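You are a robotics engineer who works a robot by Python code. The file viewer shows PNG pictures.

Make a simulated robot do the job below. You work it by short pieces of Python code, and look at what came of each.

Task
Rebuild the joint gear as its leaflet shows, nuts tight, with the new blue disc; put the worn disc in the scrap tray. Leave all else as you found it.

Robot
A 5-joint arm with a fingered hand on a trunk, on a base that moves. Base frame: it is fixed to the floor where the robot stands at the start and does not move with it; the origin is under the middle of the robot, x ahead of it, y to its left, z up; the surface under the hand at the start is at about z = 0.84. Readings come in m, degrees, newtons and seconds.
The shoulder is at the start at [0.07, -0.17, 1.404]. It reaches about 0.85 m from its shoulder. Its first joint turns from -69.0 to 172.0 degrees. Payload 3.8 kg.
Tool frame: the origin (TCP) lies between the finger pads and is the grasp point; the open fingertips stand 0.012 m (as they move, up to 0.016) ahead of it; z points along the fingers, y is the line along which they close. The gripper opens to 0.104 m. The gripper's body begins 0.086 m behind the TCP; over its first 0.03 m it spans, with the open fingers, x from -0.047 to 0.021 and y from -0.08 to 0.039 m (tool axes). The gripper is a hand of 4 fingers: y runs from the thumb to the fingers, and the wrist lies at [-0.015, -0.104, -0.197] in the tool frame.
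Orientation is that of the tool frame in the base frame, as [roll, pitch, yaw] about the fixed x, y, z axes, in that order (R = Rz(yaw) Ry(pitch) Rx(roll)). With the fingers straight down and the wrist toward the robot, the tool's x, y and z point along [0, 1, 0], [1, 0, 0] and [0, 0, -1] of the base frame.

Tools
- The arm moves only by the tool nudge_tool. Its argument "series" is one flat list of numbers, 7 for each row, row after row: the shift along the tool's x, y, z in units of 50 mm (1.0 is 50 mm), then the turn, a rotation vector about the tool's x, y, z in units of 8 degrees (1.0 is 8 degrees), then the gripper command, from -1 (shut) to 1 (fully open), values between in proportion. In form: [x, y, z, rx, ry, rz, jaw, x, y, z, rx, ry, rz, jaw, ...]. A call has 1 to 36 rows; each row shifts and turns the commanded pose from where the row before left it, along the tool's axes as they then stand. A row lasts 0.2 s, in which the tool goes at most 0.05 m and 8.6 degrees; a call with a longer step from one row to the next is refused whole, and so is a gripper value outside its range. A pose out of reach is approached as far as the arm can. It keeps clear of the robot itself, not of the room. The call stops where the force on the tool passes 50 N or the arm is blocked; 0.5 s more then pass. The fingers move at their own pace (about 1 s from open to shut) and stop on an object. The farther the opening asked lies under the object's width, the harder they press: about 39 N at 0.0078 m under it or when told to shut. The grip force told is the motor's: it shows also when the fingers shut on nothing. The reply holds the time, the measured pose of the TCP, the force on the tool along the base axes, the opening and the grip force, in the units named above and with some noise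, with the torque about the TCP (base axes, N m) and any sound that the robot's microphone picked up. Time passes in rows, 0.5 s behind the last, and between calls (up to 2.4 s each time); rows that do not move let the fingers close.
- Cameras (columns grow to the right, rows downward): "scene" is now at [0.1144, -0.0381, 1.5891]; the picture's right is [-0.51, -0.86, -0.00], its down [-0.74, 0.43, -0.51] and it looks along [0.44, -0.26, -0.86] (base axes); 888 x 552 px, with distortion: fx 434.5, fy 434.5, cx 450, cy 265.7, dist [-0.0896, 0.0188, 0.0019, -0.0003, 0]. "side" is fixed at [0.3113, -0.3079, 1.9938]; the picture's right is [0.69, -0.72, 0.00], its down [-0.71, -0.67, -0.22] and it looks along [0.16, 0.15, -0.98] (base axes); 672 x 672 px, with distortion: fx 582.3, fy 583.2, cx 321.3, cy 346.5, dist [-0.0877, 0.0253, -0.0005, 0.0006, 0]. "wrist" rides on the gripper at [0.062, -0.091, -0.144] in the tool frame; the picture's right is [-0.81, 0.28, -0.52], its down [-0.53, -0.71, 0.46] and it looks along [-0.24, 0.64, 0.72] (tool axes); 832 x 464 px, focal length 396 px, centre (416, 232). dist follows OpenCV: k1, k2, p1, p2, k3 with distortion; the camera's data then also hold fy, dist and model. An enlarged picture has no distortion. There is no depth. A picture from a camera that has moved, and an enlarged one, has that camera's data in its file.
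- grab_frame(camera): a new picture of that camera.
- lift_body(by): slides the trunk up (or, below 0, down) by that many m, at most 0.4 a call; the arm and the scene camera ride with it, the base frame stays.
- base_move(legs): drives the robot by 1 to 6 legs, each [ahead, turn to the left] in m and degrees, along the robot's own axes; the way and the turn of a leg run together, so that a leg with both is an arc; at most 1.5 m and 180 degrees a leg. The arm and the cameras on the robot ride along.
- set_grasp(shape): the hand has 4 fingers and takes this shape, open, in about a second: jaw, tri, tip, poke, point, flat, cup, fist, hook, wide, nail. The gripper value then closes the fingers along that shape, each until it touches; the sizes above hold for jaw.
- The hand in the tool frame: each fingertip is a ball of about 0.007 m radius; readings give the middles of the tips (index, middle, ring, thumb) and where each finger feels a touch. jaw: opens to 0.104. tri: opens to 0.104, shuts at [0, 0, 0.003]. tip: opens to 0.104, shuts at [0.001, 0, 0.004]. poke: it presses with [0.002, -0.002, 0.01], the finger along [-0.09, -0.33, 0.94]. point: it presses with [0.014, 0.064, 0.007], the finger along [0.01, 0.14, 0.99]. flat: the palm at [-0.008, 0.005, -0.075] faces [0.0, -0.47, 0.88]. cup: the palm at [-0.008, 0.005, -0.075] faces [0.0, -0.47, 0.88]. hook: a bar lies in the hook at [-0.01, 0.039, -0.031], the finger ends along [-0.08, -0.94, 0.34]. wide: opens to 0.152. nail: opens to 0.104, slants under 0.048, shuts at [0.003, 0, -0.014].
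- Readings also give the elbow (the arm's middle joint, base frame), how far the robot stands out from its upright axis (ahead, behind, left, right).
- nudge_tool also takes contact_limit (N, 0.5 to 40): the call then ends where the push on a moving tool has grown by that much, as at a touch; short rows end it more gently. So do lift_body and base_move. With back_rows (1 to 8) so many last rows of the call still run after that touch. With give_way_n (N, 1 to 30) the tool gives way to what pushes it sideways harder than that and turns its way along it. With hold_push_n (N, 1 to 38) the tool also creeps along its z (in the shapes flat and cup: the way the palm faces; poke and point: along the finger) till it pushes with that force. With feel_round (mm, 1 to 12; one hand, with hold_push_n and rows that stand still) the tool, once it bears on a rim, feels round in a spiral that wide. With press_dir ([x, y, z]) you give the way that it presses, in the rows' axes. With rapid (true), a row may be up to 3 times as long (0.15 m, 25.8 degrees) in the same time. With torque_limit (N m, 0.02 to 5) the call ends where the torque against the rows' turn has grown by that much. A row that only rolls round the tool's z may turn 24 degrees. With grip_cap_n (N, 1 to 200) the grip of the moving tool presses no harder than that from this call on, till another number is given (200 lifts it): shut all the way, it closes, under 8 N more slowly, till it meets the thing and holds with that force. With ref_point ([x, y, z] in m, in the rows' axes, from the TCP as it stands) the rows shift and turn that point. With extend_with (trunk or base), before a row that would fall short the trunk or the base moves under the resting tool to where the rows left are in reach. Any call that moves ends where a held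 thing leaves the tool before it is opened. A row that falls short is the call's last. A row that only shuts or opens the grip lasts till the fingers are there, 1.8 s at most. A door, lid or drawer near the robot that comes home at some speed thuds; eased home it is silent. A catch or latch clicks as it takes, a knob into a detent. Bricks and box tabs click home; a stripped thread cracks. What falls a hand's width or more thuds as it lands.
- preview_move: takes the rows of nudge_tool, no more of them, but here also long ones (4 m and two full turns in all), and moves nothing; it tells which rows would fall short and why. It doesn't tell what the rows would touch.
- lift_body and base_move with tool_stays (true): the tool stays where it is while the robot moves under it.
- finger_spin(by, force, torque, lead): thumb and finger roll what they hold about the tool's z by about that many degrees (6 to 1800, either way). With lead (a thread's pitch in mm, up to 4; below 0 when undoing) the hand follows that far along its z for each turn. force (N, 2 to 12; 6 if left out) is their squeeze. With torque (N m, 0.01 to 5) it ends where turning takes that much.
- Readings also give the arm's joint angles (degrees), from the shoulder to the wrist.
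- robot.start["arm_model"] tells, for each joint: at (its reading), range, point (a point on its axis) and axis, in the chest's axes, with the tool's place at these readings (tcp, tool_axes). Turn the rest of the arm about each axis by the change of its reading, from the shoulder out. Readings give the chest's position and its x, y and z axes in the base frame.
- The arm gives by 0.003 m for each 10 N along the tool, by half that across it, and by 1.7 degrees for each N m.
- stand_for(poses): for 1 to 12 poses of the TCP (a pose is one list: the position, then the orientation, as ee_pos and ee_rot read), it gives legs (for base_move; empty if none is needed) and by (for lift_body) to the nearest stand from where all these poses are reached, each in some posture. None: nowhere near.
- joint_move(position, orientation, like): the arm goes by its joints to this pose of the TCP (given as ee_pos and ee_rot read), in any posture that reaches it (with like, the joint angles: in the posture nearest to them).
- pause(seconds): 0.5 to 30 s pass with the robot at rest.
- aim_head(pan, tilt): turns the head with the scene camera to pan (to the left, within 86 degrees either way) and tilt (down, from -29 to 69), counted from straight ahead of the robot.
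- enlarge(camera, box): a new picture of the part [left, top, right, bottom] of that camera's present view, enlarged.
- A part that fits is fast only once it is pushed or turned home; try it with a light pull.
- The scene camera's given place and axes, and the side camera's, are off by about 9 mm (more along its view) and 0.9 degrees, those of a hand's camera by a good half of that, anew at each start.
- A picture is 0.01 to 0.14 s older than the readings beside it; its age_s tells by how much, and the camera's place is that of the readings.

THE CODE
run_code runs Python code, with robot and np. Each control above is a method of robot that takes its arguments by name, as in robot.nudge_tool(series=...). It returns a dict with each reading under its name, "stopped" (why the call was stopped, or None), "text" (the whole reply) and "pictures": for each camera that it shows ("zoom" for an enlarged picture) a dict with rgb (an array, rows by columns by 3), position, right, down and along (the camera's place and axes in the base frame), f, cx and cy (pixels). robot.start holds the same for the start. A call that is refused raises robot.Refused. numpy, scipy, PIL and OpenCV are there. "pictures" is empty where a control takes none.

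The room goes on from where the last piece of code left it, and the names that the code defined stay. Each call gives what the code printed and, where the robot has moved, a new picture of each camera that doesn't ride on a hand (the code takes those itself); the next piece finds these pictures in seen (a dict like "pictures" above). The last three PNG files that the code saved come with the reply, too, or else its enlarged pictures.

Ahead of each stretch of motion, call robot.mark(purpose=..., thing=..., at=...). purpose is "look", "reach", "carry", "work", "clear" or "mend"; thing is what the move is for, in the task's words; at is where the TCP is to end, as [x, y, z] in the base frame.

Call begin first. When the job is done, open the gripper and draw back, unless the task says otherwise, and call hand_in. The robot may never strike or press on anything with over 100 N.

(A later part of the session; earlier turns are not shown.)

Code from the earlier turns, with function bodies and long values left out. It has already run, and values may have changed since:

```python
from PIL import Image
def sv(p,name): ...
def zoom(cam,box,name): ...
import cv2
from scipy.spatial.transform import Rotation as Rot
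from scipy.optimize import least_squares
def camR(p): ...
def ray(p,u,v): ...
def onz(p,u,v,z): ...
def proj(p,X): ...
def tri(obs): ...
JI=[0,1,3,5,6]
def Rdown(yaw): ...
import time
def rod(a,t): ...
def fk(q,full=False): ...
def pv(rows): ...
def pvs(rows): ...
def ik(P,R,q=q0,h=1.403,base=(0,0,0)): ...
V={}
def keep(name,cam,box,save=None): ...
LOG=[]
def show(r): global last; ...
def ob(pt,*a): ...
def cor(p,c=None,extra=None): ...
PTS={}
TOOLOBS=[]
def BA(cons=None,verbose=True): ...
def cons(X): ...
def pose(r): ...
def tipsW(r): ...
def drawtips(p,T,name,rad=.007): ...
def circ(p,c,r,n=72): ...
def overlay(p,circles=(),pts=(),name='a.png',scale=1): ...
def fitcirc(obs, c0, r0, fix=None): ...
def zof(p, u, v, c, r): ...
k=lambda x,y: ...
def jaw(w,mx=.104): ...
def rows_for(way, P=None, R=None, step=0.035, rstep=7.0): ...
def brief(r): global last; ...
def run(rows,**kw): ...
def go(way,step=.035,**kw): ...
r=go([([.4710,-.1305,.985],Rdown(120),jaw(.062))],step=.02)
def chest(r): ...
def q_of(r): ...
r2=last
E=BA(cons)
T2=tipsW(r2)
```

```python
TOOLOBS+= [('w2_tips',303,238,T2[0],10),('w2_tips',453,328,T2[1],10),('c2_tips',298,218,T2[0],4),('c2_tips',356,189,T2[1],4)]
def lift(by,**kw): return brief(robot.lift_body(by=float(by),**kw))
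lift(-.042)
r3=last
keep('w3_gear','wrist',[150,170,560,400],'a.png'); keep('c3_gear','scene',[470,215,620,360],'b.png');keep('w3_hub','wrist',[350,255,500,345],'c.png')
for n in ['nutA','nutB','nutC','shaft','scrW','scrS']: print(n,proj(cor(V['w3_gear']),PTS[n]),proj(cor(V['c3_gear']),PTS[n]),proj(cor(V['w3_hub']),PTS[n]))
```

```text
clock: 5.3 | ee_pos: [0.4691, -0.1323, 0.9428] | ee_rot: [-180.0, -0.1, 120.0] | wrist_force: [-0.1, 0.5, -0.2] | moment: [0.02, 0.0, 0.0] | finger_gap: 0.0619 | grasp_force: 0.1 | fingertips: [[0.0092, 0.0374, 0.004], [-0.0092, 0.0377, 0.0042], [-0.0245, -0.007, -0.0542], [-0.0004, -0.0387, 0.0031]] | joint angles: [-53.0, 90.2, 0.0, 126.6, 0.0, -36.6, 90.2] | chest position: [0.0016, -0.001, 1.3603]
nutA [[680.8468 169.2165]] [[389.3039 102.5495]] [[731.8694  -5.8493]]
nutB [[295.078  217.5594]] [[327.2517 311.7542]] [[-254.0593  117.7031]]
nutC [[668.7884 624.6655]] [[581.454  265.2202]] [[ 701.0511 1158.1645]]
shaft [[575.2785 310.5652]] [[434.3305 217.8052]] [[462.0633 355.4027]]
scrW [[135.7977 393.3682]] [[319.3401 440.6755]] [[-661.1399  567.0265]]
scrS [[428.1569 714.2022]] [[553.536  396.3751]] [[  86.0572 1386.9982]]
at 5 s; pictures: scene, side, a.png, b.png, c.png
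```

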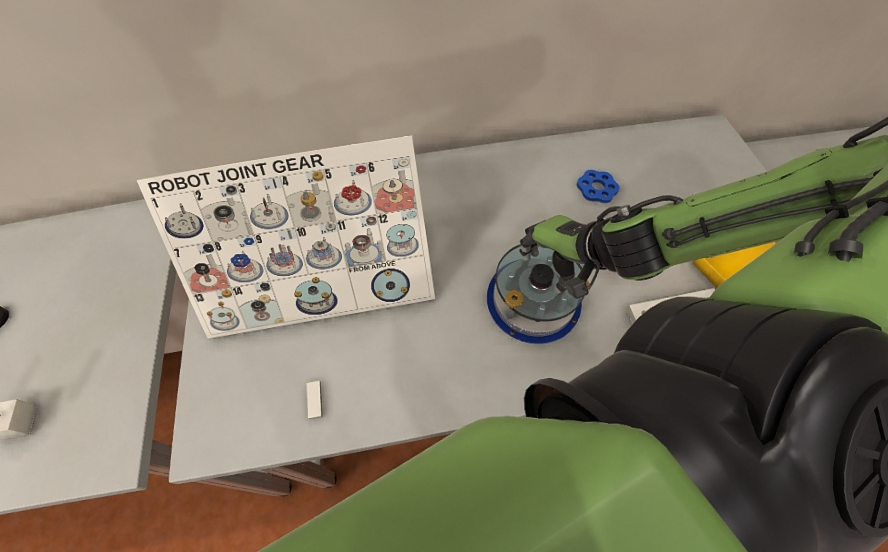

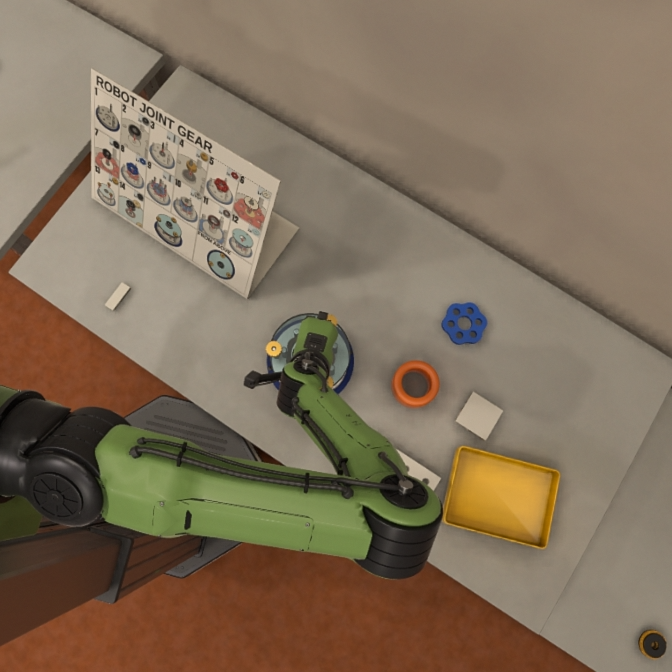

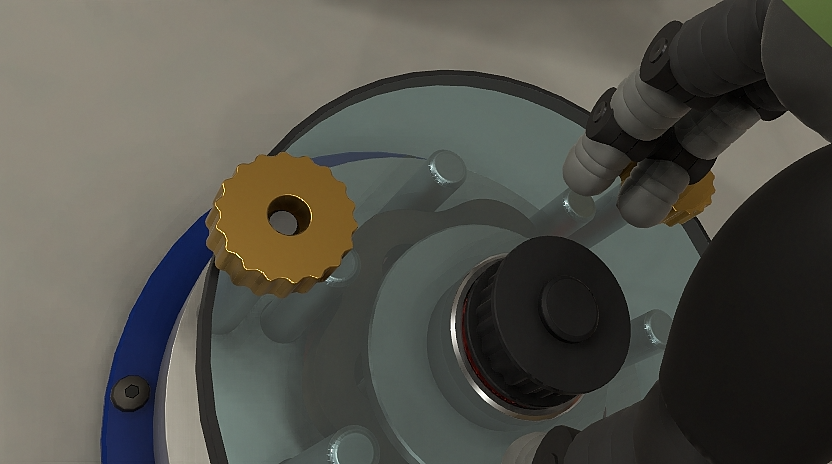

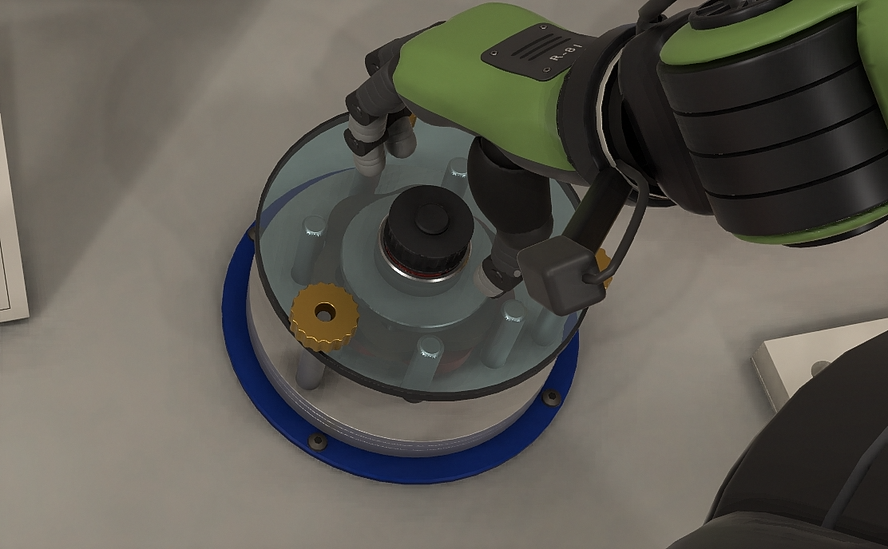

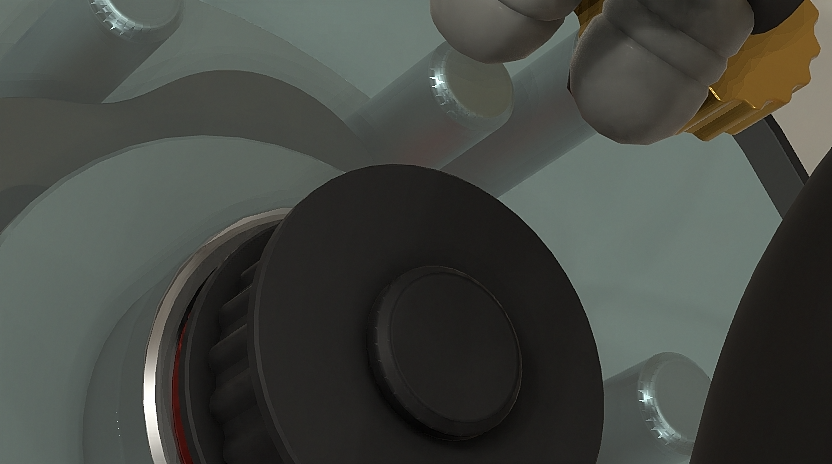

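```python
def orth(R): u,_,vt=np.linalg.svd(R); return u@vt
for nm,r_ in [('w0_gear',robot.start),('w1_gear',LOG[0]),('w2_gear',r2),('w3_gear',r3)]:
    P,R=pose(r_);p=V[nm]; print(nm,R.T@(p['position']-P),np.degrees(Rot.from_matrix(R.T@orth(camR(p))).as_rotvec()),p['position'])
for i in range(3):
    time.sleep(.5);print(robot.grab_frame(camera='wrist')['pictures']['wrist']['position'])
ob('nutB',('w3_gear',289,215),('c3_gear',325,311));ob('shaft',('w3_gear',572,307),('c3_gear',432,217));ob('scrW',('w3_gear',132,391),('c3_gear',318,440));ob('scrS',('c3_gear',552,397))
E=BA(cons);print(E)
```

```text
w0_gear [ 0.0618 -0.0904 -0.143 ] [-33.3159  48.1705 142.5126] [ 0.281  -0.2708  1.1616]
w1_gear [ 0.0606 -0.0924 -0.1429] [-33.4702  48.1532 142.458 ] [ 0.3781 -0.0952  1.1617]
w2_gear [ 0.0618 -0.0909 -0.1442] [-33.3914  48.2193 142.4942] [ 0.36   -0.1251  1.1309]
w3_gear [ 0.0618 -0.0908 -0.1443] [-33.4036  48.2241 142.4998] [ 0.3597 -0.1244  1.0872]
[ 0.3597 -0.1244  1.0872]
[ 0.3597 -0.1244  1.0872]
[ 0.3597 -0.1244  1.0872]
cost 42.85425447311591
side [ 4.0312 -1.6283  6.6067] [ 0.198  -0.1825  0.0022] sd [3.6 3.5 2.9] [0.19 0.19 0.12]
scene [ -0.9895  -0.139  -19.4444] [ 0.2415 -0.1072  0.8855] sd [1.8 2.  1.6] [0.15 0.14 0.11]
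wrist [-8.1247 -7.2247 -7.4712] [ 0.5121 -0.7959  0.7134] sd [0.6 0.7 1.8] [0.11 0.14 0.11]
nutA [ 0.5329 -0.1188  0.9351] [1.9 0.5 2.2]
nutB [ 0.4245 -0.0793  0.9351] [1.5 0.4 2.2]
nutC [ 0.4447 -0.1929  0.9351] [1.6 0.6 2.2]
shaft [ 0.4675 -0.1304  0.9401] [1.7 0.5 2.1]
scrW [ 0.4001 -0.0834  0.8496] [1.5 0.5 2.6]
scrS [ 0.42   -0.1969  0.8496] [1.6 0.7 2.6]
dc [ 0.7379 -0.3043  0.851 ] [3.  1.1 2.5]
r1 [ 0.4236 -0.3237  0.8615] [1.7 1.1 2.6]
r2 [ 0.4311 -0.3668  0.8615] [1.8 1.3 2.6]
r3 [ 0.4387 -0.4097  0.8615] [1.8 1.5 2.6]
r5 [ 0.3785 -0.3317  0.8615] [1.5 1.2 2.6]
r6 [ 0.3861 -0.3748  0.8615] [1.6 1.3 2.6]
rc [ 0.441  -0.2986  0.8615] [1.7 1.  2.6]
dh1 [ 0.7442 -0.2765  0.851 ] [3.  1.1 2.5]
dh0 [ 0.7651 -0.2956  0.851 ] [3.1 1.1 2.5]
dh5 [ 0.7591 -0.3233  0.851 ] [3.1 1.2 2.5]
dh4 [ 0.7323 -0.332   0.851 ] [3.  1.2 2.5]
dh3 [ 0.7113 -0.313   0.851 ] [2.9 1.2 2.5]
dh2 [ 0.7172 -0.2853  0.851 ] [2.9 1.1 2.5]
{('tool', 'w1_tips', 247): array([ 2.2, -7.3]), ('tool', 'w1_tips', 356): array([-10.1,  -4.2]), ('tool', 'w1_tips', 479): array([ 1.6, -6. ]), ('tool', 'c1_thumb', 224): array([ 3.3, -5.1]), ('tool', 'c1_thumb', 466): array([-0.9, -7.2]), ('tool', 'w2_tips', 303): array([-7.7,  8.5]), ('tool', 'w2_tips', 453): array([-5.3,  8.6]), ('tool', 'c2_tips', 298): array([1. , 2.8])}
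{'c0': array([ 0.0001,  0.0001,  0.    ,  0.001 , -0.0007,  0.0006]), 'c1': array([-0.    ,  0.    , -0.    ,  0.    ,  0.0005,  0.0001]), 'c2': array([-0.0001, -0.    , -0.    ,  0.    ,  0.0005, -0.0003]), 'c3': array([-0.    , -0.0001, -0.    , -0.0005,  0.0002, -0.0003]), 'w0': array([-0.0001, -0.    ,  0.0001,  0.    ,  0.0001, -0.0006]), 'w1': array([-0.0002,  0.0008,  0.0003,  0.0013,  0.0001,  0.0015]), 'w2': array([ 0.0001, -0.0002, -0.0004, -0.0003, -0.    , -0.0003]), 'w3': array([ 0.0002, -0.0004,  0.    , -0.0005, -0.0003, -0.0005])}
at 5 s; pictures: none, as the robot has not moved
```

```python
TH=30.03
_qc=[q_of(last)]
def zrel(x,y,yaw,R=None):
    q,h,e=ik([x,y,0.9],Rdown(yaw) if R is None else R,q=_qc[0],h=1.3,base=(0,0,TH))
    if e>.3: raise Exception(f'unreachable {x:.3f} {y:.3f} {yaw} e={e:.1f} q={q.round(0)}')
    _qc[0]=q; return .9-h
def yaw_of(R): return float(np.degrees(np.arctan2(R[1,0],R[0,0])))
def plan(pts,j,step=.03,rstep=6.,P=None,yaw=None,R=None):
    # pts: list of (x,y,yaw); the path follows the arm's surface; j: jaw value or list per point
    if P is None: P,R=pose(last); yaw=yaw_of(R); R=Rdown(yaw)
    _qc[0]=q_of(last); z0=P[2]-zrel(P[0],P[1],yaw); way=[]; a=np.array([P[0],P[1],yaw])
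    for i,b in enumerate(pts):
        b=np.array(b,float); ji=j[i] if isinstance(j,(list,tuple)) else j
        qs=_qc[0]; dz=abs(zrel(*b)-(way[-1][0][2] if way else P[2])+z0); _qc[0]=qs
        n=max(1,int(np.ceil(np.hypot(np.linalg.norm(b[:2]-a[:2]),dz)/step)),int(np.ceil(abs(b[2]-a[2])/rstep)))
        for k in range(1,n+1):
            c=a+(b-a)*k/n; way.append(([c[0],c[1],z0+zrel(*c)],Rdown(c[2]),ji,.049))
        a=b
    return rows_for(way,P,R,rstep=8.4),way
def slide(pts,j,step=.03,still=0,**kw):
    rows,way=plan(pts,j,step); rows+=[[0,0,0,0,0,0,rows[-1][6]]]*still
    r=run(rows,**kw); print('   aim',np.array(way[-1][0]),'miss mm',((np.array(r['ee_pos'])-way[-1][0])*1000).round(1)); return r
G=PTS['shaft'][:2].copy()
slide([(G[0],G[1],120)],jaw(.052))
lift(.935-last['ee_pos'][2],contact_limit=6)
```

```text
clock: 5.9 | ee_pos: [0.4682, -0.1307, 0.9469] | ee_rot: [-180.0, 0.0, 120.0] | wrist_force: [-0.4, -0.3, 0.4] | moment: [0.03, -0.02, 0.0] | finger_gap: 0.051 | grasp_force: 0.1 | fingertips: [[0.008, 0.0334, 0.0044], [-0.0086, 0.0329, 0.0026], [-0.0251, -0.0069, -0.0555], [0.0008, -0.0306, 0.003]] | joint angles: [-53.0, 90.1, 0.0, 127.0, 0.0, -36.9, 90.1] | joints allow a turn about the tool's z of: [0.0, 0.0] | chest position: [0.0006, -0.0013, 1.3626]
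   aim [ 0.4675 -0.1304  0.9443] miss mm [ 0.7 -0.3  2.6]
clock: 7.1 | ee_pos: [0.4682, -0.1312, 0.9345] | ee_rot: [-180.0, 0.0, 120.0] | wrist_force: [1.4, 0.4, -0.2] | moment: [0.02, 0.0, 0.02] | finger_gap: 0.0512 | grasp_force: 0.1 | fingertips: [[0.008, 0.0334, 0.0044], [-0.0086, 0.0329, 0.0026], [-0.0248, -0.0078, -0.0542], [-0.0008, -0.0334, 0.002]] | joint angles: [-53.0, 90.3, 0.0, 127.0, 0.0, -36.9, 90.3] | chest position: [0.0001, 0.0001, 1.3505]
at 7 s; pictures: scene, side
```

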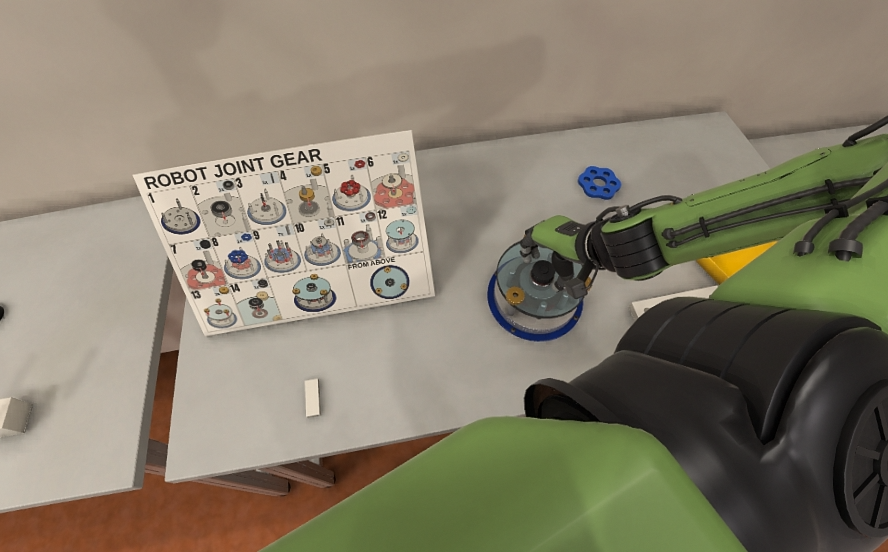

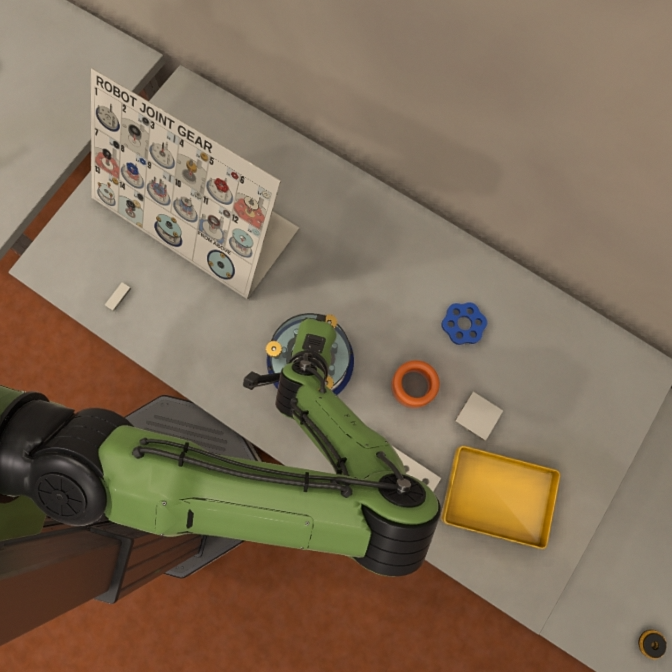

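```python
print([l['trunk travel left (down, up)'] for l in LOG])
def grip(j,n=1,**kw): return run([[0,0,0,0,0,0,j]]*n,**kw)
grip(-1,3,grip_cap_n=25)
keep('w4_hub','wrist',[330,235,530,385],'a.png');keep('c4_hub','scene',[505,225,595,310],'b.png')
```

```text
[[-0.856, 0.084], [-0.856, 0.084], [-0.856, 0.084], [-0.814, 0.126], [-0.814, 0.126], [-0.802, 0.138]]
clock: 9.0 | ee_pos: [0.4686, -0.1313, 0.9342] | ee_rot: [179.8, 0.0, 120.0] | wrist_force: [1.5, 1.6, 0.7] | mean force: [0.23, 0.24, 0.12] | moment: [0.09, -0.12, 0.01] | finger_gap: 0.0253 | grasp_force: 24.0 | fingertips: [[0.0101, 0.0189, 0.0036], [-0.0089, 0.0199, 0.0032], [-0.0249, -0.0069, -0.0604], [0.0005, -0.021, 0.0029]] | touch: [[0.0082, 0.015, 0.0026], [-0.0077, 0.0171, 0.0045], -, [-0.0001, -0.0167, -0.0009]] | joint angles: [-52.8, 89.7, 0.0, 126.9, 0.0, -36.8, 89.7] | joints allow a turn about the tool's z of: [0.0, 0.0] | chest position: [0.0003, 0.0002, 1.3506]
at 9 s; pictures: scene, side, a.png, b.png
```

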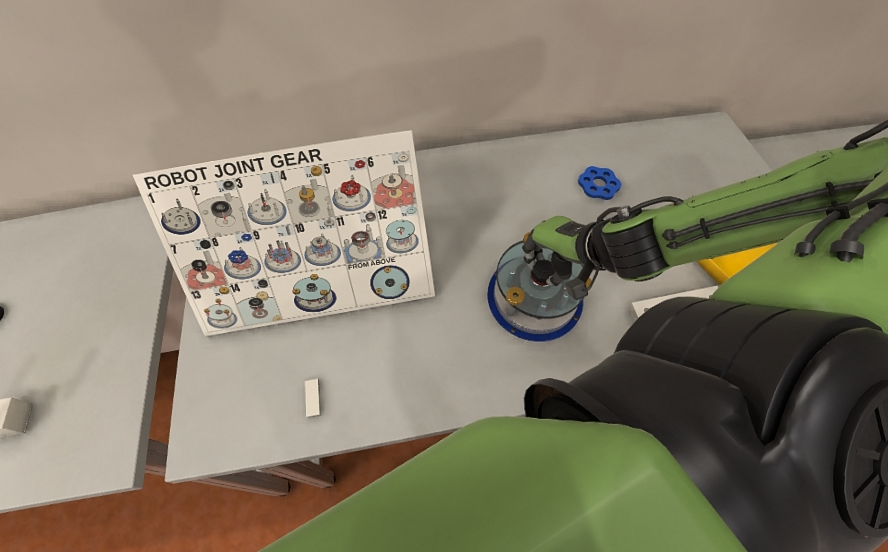

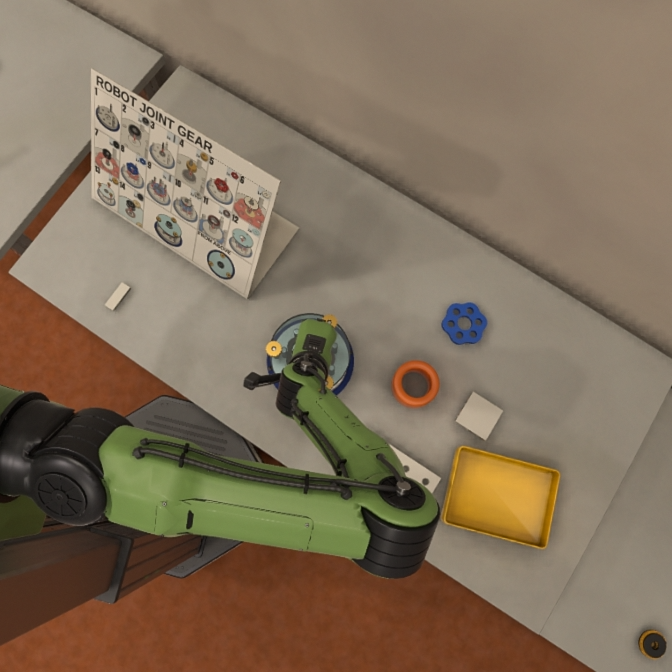

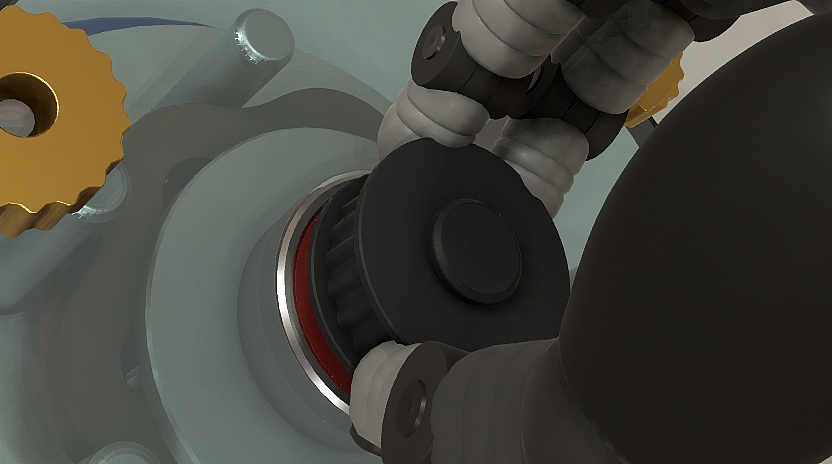

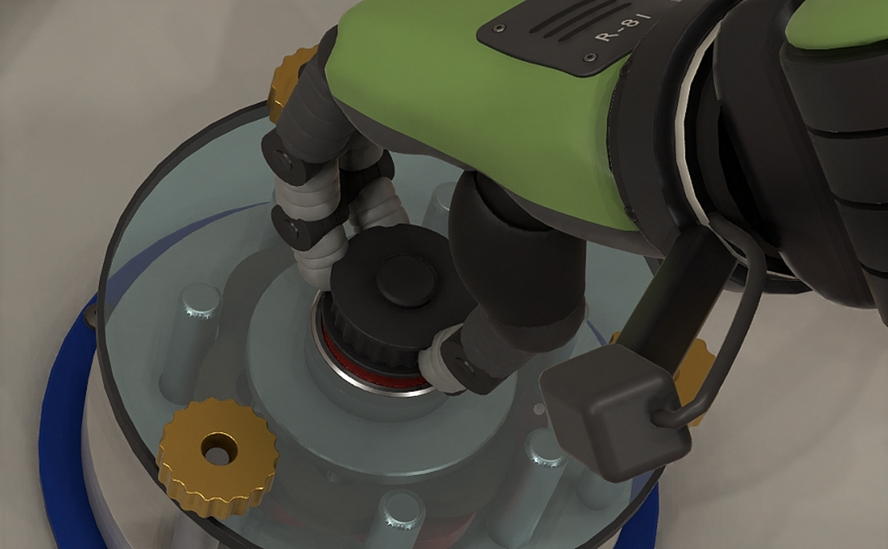

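```python
rP=last
x,e=fitcirc([(V['w3_hub'],[(255,320),(300,205),(392,164),(500,200),(580,300),(604,400),(275,440)])],[*G,.938],.019,fix={3:.0189});print('before',x,e)
x,e=fitcirc([(V['w4_hub'],[(357,225),(380,165),(425,138),(500,160),(550,215),(570,280),(375,305),(400,338)])],[*G,.938],.019,fix={3:.0189});print('now',x,e)
x,e=fitcirc([(V['w4_hub'],[(357,225),(380,165),(425,138),(500,160),(550,215),(570,280),(375,305),(400,338)]),(V['c4_hub'],[(331,280),(400,224),(400,347),(350,325)])],[*G,.938],.019);print('now2',x,e)
print('bearing',fitcirc([(V['w4_hub'],[(276,275),(295,205),(360,170),(295,360),(345,412)]),(V['c4_hub'],[(311,320),(345,378),(400,396)])],[*G,.92],.021))
RACK=lambda s:np.array([.401,-.3277])+s*np.array([.174,-.985])
for s in [0,.048,.088,.128]:
    for yaw in [110,120,130]:
        q,h,e=ik([*RACK(s),.873],Rdown(yaw),base=(0,0,TH));print(s,yaw,q.round(0),round(h,3),round(e,1))
for n in ['nutA','nutB','nutC']:
    print(n,[(yaw,round(ik(PTS[n],Rdown(yaw),base=(0,0,TH))[1],4)) for yaw in range(110,171,10)])
```

```text
before [ 0.4666 -0.1298  0.9378  0.0189] 0.177048034313475
now [ 0.4688 -0.1318  0.9392  0.0189] 0.15701762433136435
now2 [ 0.4712 -0.1319  0.9362  0.0192] 0.4708134198490573
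bearing (array([ 0.4702, -0.1318,  0.9166,  0.0218]), 0.2961180825067835)
0 110 [-48.  50.  82.  -0.  58.] 1.473 0.0
0 120 [-53.  56.  84.   6.  56.] 1.45 0.0
0 130 [-57.  62.  85.  12.  53.] 1.432 0.0
0.048 110 [-49.  53.  74.   8.  61.] 1.468 0.0
0.048 120 [-53.  58.  75.  15.  58.] 1.446 0.0
0.048 130 [-56.  63.  75.  22.  55.] 1.427 0.0
0.088 110 [-49.  56.  67.  16.  63.] 1.457 0.0
0.088 120 [-53.  60.  67.  23.  60.] 1.436 0.0
0.088 130 [-56.  64.  67.  30.  56.] 1.417 0.0
0.128 110 [-50.  58.  60.  23.  66.] 1.441 0.0
0.128 120 [-53.  62.  59.  31.  62.] 1.42 0.0
0.128 130 [-56.  66.  59.  38.  58.] 1.399 0.0
nutA [(110, 1.3229), (120, 1.3247), (130, 1.328), (140, 1.3292), (150, 1.3274), (160, 1.3227), (170, 1.3157)]
nutB [(110, 1.2922), (120, 1.2945), (130, 1.312), (140, 1.3249), (150, 1.3328), (160, 1.3365), (170, 1.337)]
nutC [(110, 1.4214), (120, 1.422), (130, 1.4204), (140, 1.417), (150, 1.4123), (160, 1.4066), (170, 1.4004)]
at 9 s; pictures: none, as the robot has not moved
```

```python
robot.mark(purpose='carry',thing='pulley',at=[0.66,-0.10,0.853])
lift(.04,contact_limit=12)
keep('w5_hub','wrist',[290,235,550,464],'a.png');keep('c5_hub','scene',[495,225,595,320],'b.png')
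```

```text
clock: 12.2 | ee_pos: [0.4683, -0.1311, 0.9738] | ee_rot: [179.8, 0.1, 120.0] | wrist_force: [1.5, 1.5, -2.2] | moment: [0.09, -0.17, 0.0] | finger_gap: 0.0242 | grasp_force: 25.0 | fingertips: [[0.0089, 0.0193, 0.0038], [-0.0089, 0.0199, 0.0032], [-0.0254, -0.004, -0.066], [0.0012, -0.0199, 0.0017]] | touch: [[0.0071, 0.0151, 0.0026], [-0.0068, 0.0166, 0.0041], -, [0.0014, -0.0168, 0.0002]] | joint angles: [-52.7, 89.5, 0.0, 127.1, 0.0, -37.1, 89.5] | chest position: [0.0014, 0.0002, 1.3898]
at 12 s; pictures: scene, side, a.png, b.png
```

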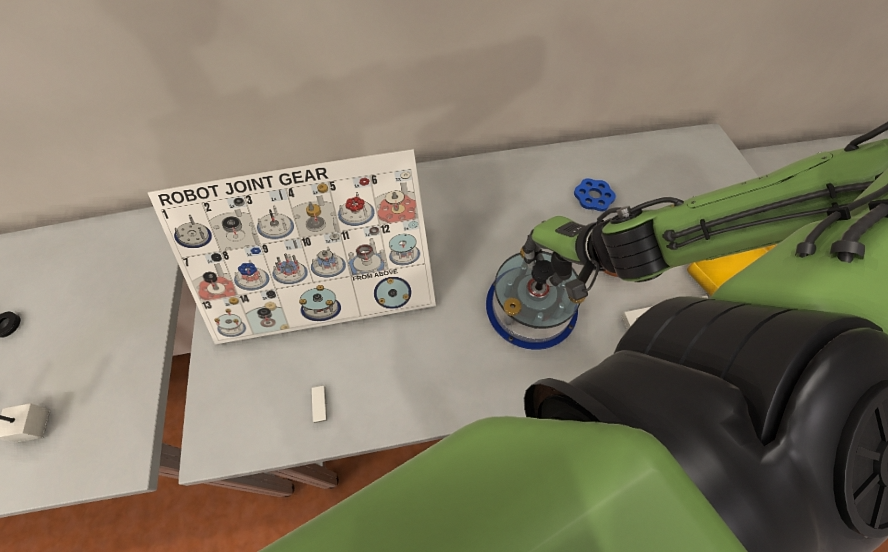

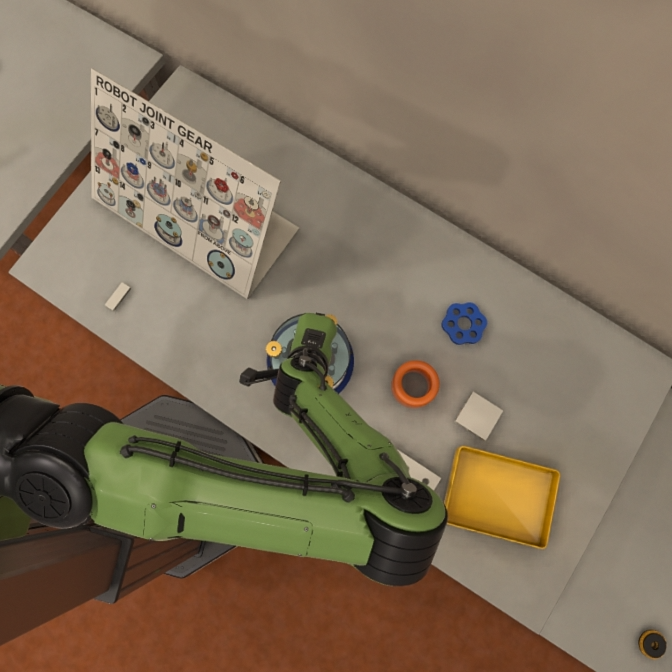

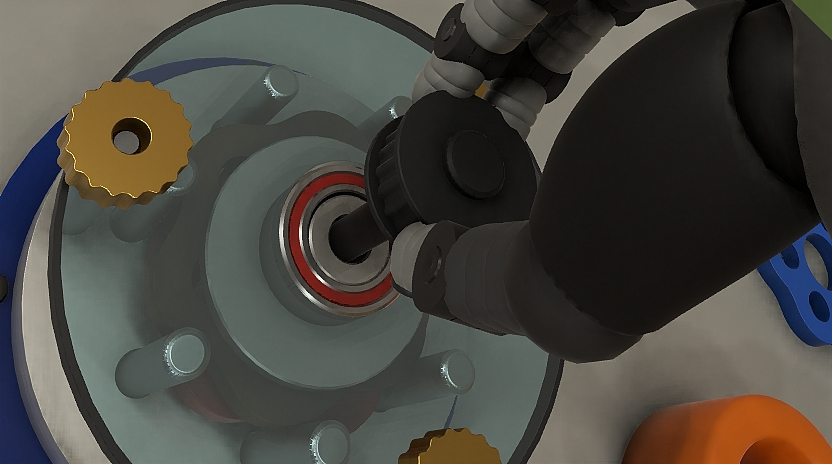

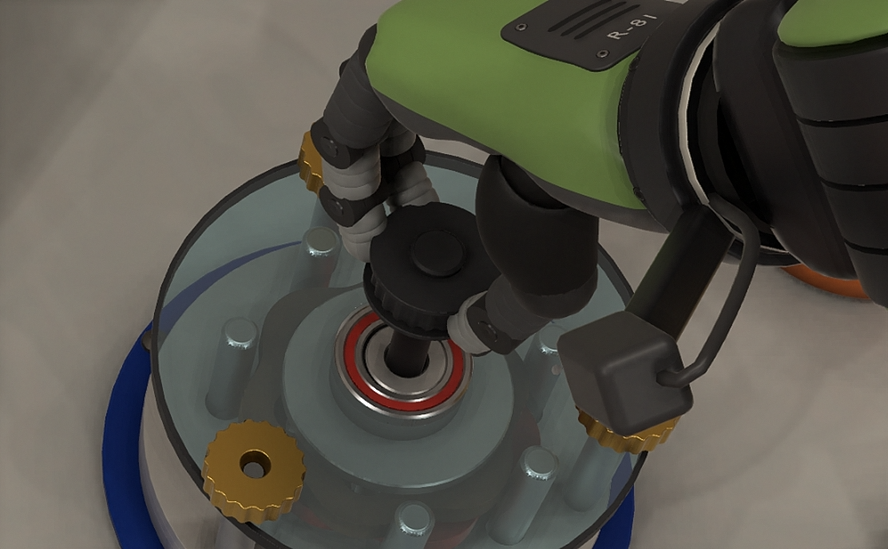

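```python
def gam(p,name,g=.55):
    Image.fromarray((255*(np.asarray(p['rgb'])/255.)**g).astype(np.uint8)).save(name)
keep('w5_sh','wrist',[350,295,450,400]);keep('c5_sh','scene',[522,262,556,302])
gam(V['w5_sh'],'a.png');gam(V['c5_sh'],'b.png')
for z in [.92,.93,.94,.95,.96]: print(z,proj(cor(V['w5_sh']),[G[0],G[1],z]),proj(cor(V['c5_sh']),[G[0],G[1],z]))
keep('c5_leaf14','scene',[245,285,300,340]); gam(V['c5_leaf14'],'c.png',.8)
```

```text
0.92 [[363.6947 248.9222]] [[437.5094 340.65  ]]
0.93 [[400.2141 228.4331]] [[450.5519 303.2154]]
0.94 [[439.2627 206.5251]] [[463.8948 264.9181]]
0.95 [[481.1126 183.0454]] [[477.5489 225.728 ]]
0.96 [[526.0766 157.8186]] [[491.525  185.6134]]
at 12 s; pictures: a.png, b.png, c.png
```

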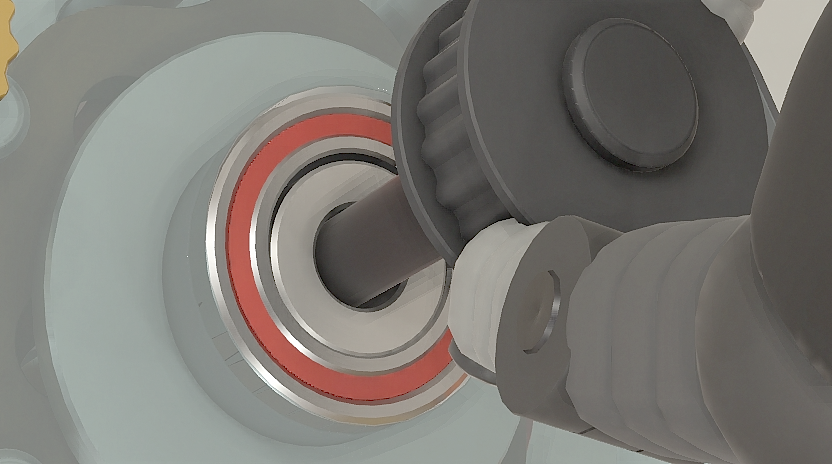

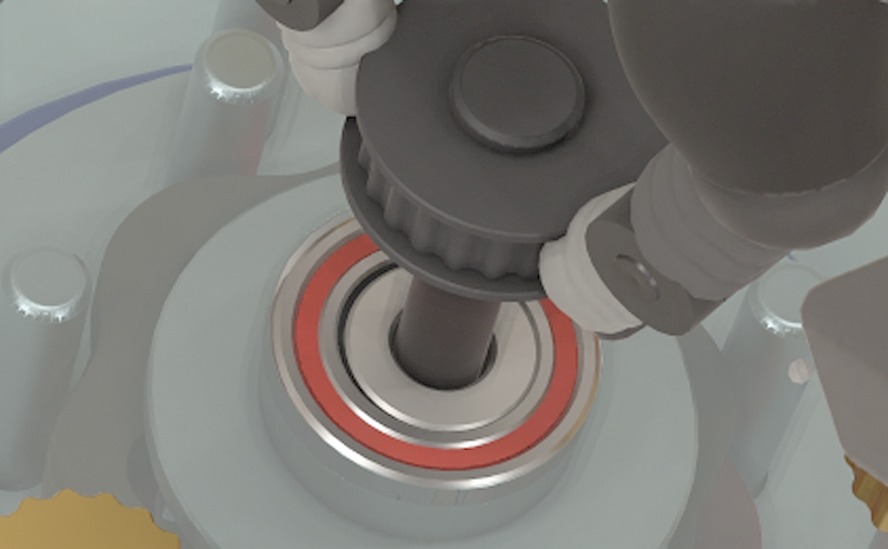

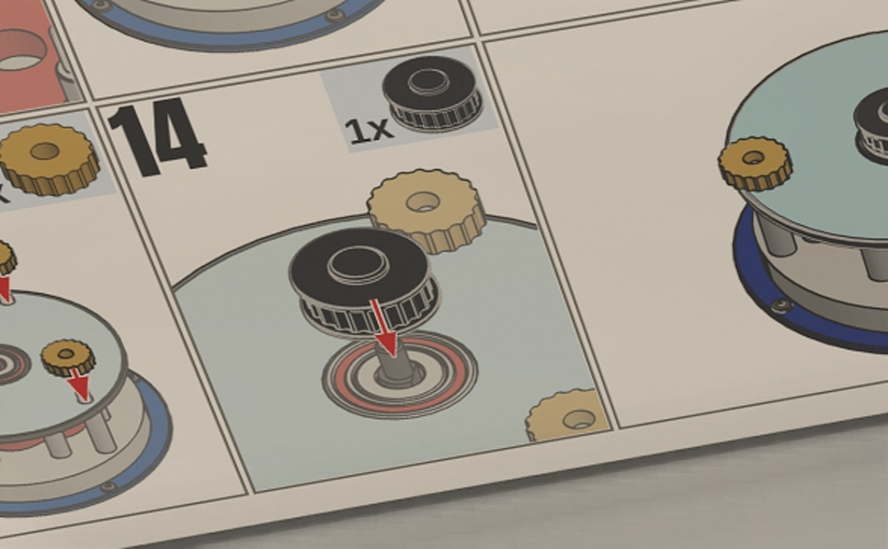

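```python
keep('c5_leaf3','scene',[250,185,345,245]); gam(V['c5_leaf3'],'a.png',.7)
keep('c5_leaf7','scene',[190,250,280,310]); gam(V['c5_leaf7'],'b.png',.7)
keep('c5_leaf10','scene',[305,232,395,292]); gam(V['c5_leaf10'],'c.png',.7)
```

```text
at 12 s; pictures: a.png, b.png, c.png
```

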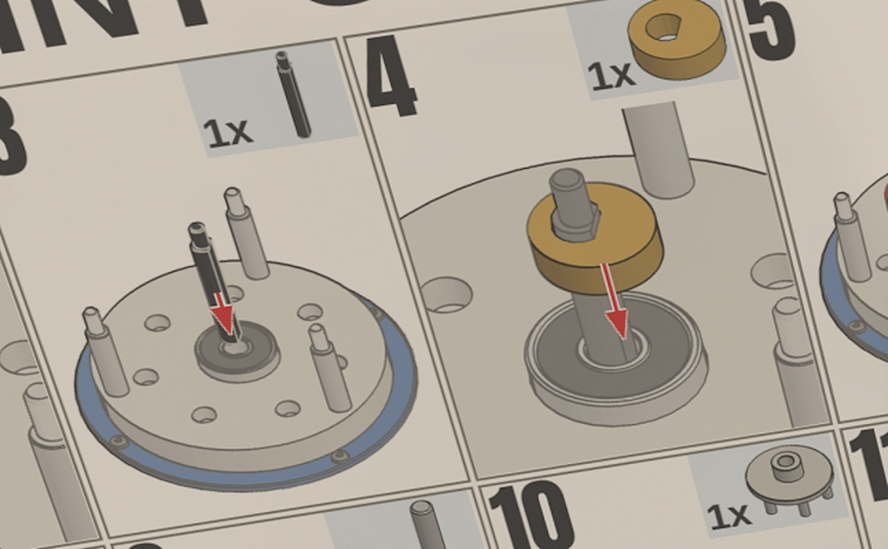

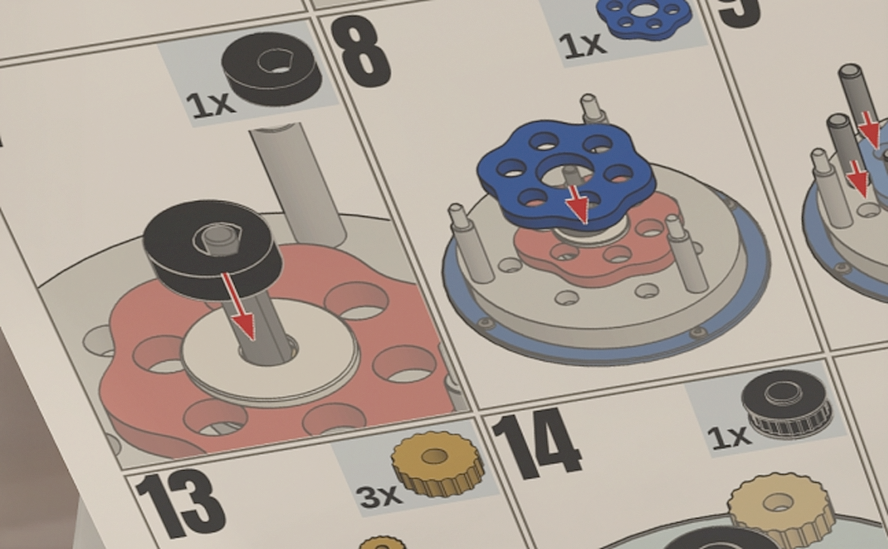

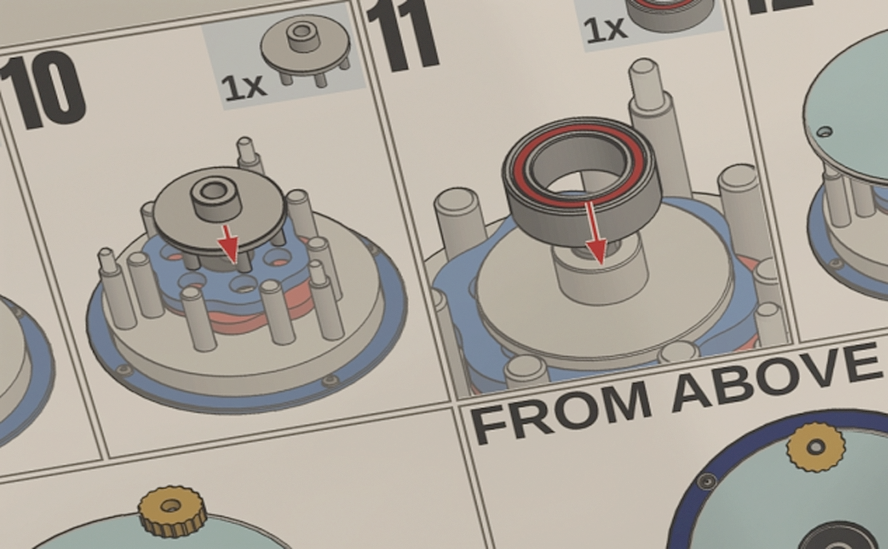

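```python
robot.mark(purpose='mend',thing='shaft that rose with the pulley',at=[0.4686,-0.1313,0.932])
lift(-.0425,contact_limit=7)
keep('w6_hub','wrist',[330,235,530,385]);keep('c6_hub','scene',[505,235,595,320]);gam(V['w6_hub'],'a.png',.7);gam(V['c6_hub'],'b.png',.7)
```

```text
clock: 14.2 | ee_pos: [0.4697, -0.1295, 0.958] | ee_rot: [179.5, 0.0, 120.0] | wrist_force: [1.1, -0.3, -1.3] | moment: [0.04, -0.12, -0.01] | finger_gap: 0.0241 | grasp_force: 24.6 | fingertips: [[0.0082, 0.0181, 0.0042], [-0.0089, 0.0199, 0.0032], [-0.0254, -0.004, -0.066], [-0.0005, -0.0208, 0.0017]] | touch: [[0.0074, 0.0152, 0.0033], [-0.007, 0.0171, 0.0046], -, [0.0, -0.0169, -0.0001]] | joint angles: [-52.5, 89.4, 0.0, 127.1, 0.0, -37.1, 89.3] | chest position: [-0.001, -0.0016, 1.3717] | stopped: the force on the tool changed by as much as was asked; the commanded pose is now the measured one
at 14 s; pictures: scene, side, a.png, b.png
```

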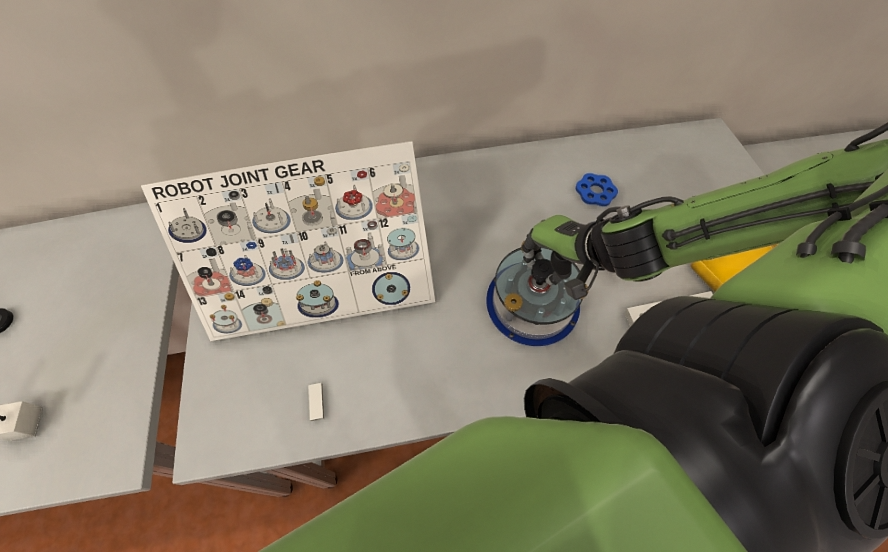

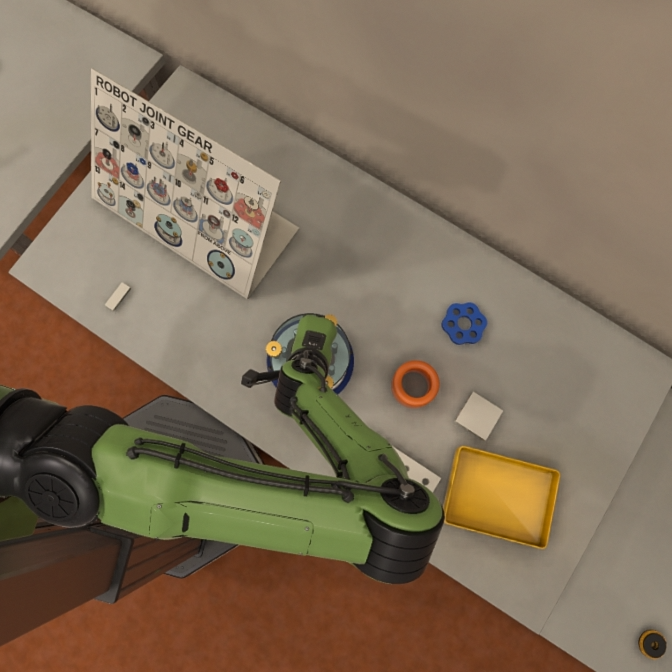

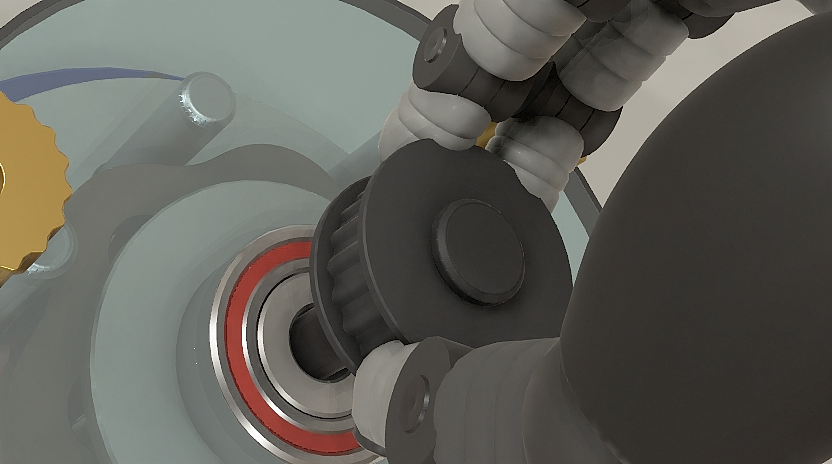

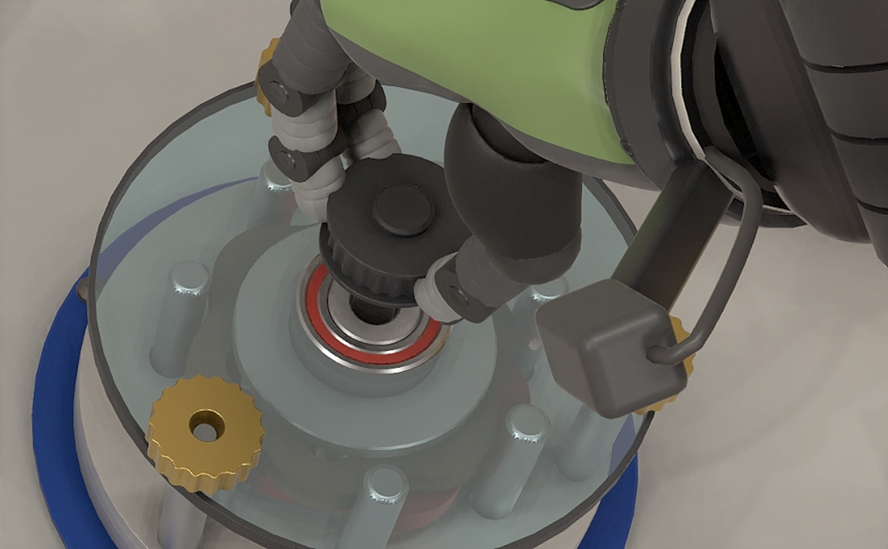

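```python
from scipy.ndimage import map_coordinates,gaussian_filter
def chan(p,mode):
    a=np.asarray(p['rgb']).astype(float)
    if callable(mode): return mode(a)
    if mode=='g': return np.log(a.mean(2)+8)*60
    if mode=='red': return a[...,0]-a[...,1]
    if mode=='blue': return a[...,2]-a[...,0]
    if mode=='gold': return a[...,0]-a[...,2]
def edges(p,x,mode='g',pol=0,win=8,n=120,arc=None,thr=2.,sig=1.):
    I=gaussian_filter(chan(p,mode),sig); q=cor(p)
    a=np.radians(np.linspace(*(arc or (0,360)),n,endpoint=False)); c=np.c_[np.cos(a),np.sin(a),0*a]
    U=proj(q,x[:3]+x[3]*c); T=proj(q,x[:3]+x[3]*np.c_[np.cos(a+.01),np.sin(a+.01),0*a])-U
    N=np.c_[T[:,1],-T[:,0]];N/=np.linalg.norm(N,axis=1)[:,None]
    O=proj(q,x[:3]+x[3]*1.02*c)-U; N*=np.sign((N*O).sum(1))[:,None]
    s=np.arange(-win,win+.01,.25); out=[]
    for u,nn in zip(U,N):
        pp=u+s[:,None]*nn
        if pp.min()<1 or pp[:,0].max()>I.shape[1]-2 or pp[:,1].max()>I.shape[0]-2: continue
        g=np.gradient(map_coordinates(I,[pp[:,1],pp[:,0]],order=3,prefilter=False),.25); g=np.abs(g) if pol==0 else g*pol
        i=g.argmax()
        if g[i]>thr and 0<i<len(s)-1: out.append(pp[i])
    return out
def autocirc(ps,x0,fix=None,mode='g',pol=0,wins=(10,5,3),arc=None,thr=2.,draw=None):
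    x=np.array(x0,float)
    for w in wins:
        obs=[(p,edges(p,x,mode,pol,w,arc=arc,thr=thr)) for p in ps]
        rays=[ray(cor(p),u,v) for p,l in obs for u,v in l]
        O=np.array([a for a,b in rays]);D=np.array([b for a,b in rays]); fx=fix or {}
        free=[i for i in range(4) if i not in fx]
        for i in fx: x[i]=fx[i]
        def f(y):
            z=x.copy();z[free]=y;Q=O+D*((z[2]-O[:,2])/D[:,2])[:,None]
            return (np.linalg.norm(Q[:,:2]-z[:2],axis=1)-z[3])*1000
        s=least_squares(f,x[free],x_scale=.001,loss='cauchy',f_scale=.03*w+.02); x[free]=s.x
    if draw:
        ims=[]
        for p,l in obs:
            im=(255*(np.asarray(p['rgb'])/255.)**.7).astype(np.uint8).copy()
            for u in circ(p,x[:3],x[3],60): cv2.circle(im,tuple(int(round(a*16)) for a in u),14,(255,255,0),-1,cv2.LINE_AA,4)
            ims.append(im)
        W=max(i.shape[1] for i in ims); Image.fromarray(np.vstack([np.pad(i,((0,0),(0,W-i.shape[1]),(0,0))) for i in ims])).save(draw)
    print('   circ',x,'inliers',int((np.abs(s.fun)<.15).sum()),'/',len(s.fun)); return x
xr=autocirc([V['w5_sh']],[*G,.921,.0182],mode='red',pol=-1,wins=(20,8,3),fix={2:.921},draw='a.png')
for nm in ['w5_sh','c5_sh','w6_hub','c6_hub','w4_hub']:
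    print(nm); autocirc([V[nm]],[*G,.921,xr[3]],mode='red',pol=-1,wins=(20,8,3),fix={2:.921,3:xr[3]})
print('pulley top')
x=autocirc([V['w6_hub']],[.470,-.130,.963,.0189],fix={3:.0189},wins=(12,5,3),draw='b.png',thr=1)
x=autocirc([V['c6_hub']],x,fix={3:.0189,2:x[2]},wins=(10,5,3),draw='c.png',thr=1)
```

```text
circ [ 0.4659 -0.13    0.921   0.0179] inliers 56 / 81
w5_sh
   circ [ 0.4659 -0.13    0.921   0.0179] inliers 55 / 81
c5_sh
   circ [ 0.4664 -0.1299  0.921   0.0179] inliers 72 / 87
w6_hub
   circ [ 0.465  -0.1303  0.921   0.0179] inliers 45 / 66
c6_hub
   circ [ 0.4663 -0.1291  0.921   0.0179] inliers 70 / 71
w4_hub
   circ [ 0.4665 -0.1315  0.921   0.0179] inliers 33 / 35
pulley top
   circ [ 0.4736 -0.1304  0.957   0.0189] inliers 39 / 83
   circ [ 0.4728 -0.1308  0.957   0.0189] inliers 32 / 79
at 14 s; pictures: a.png, b.png, c.png
```

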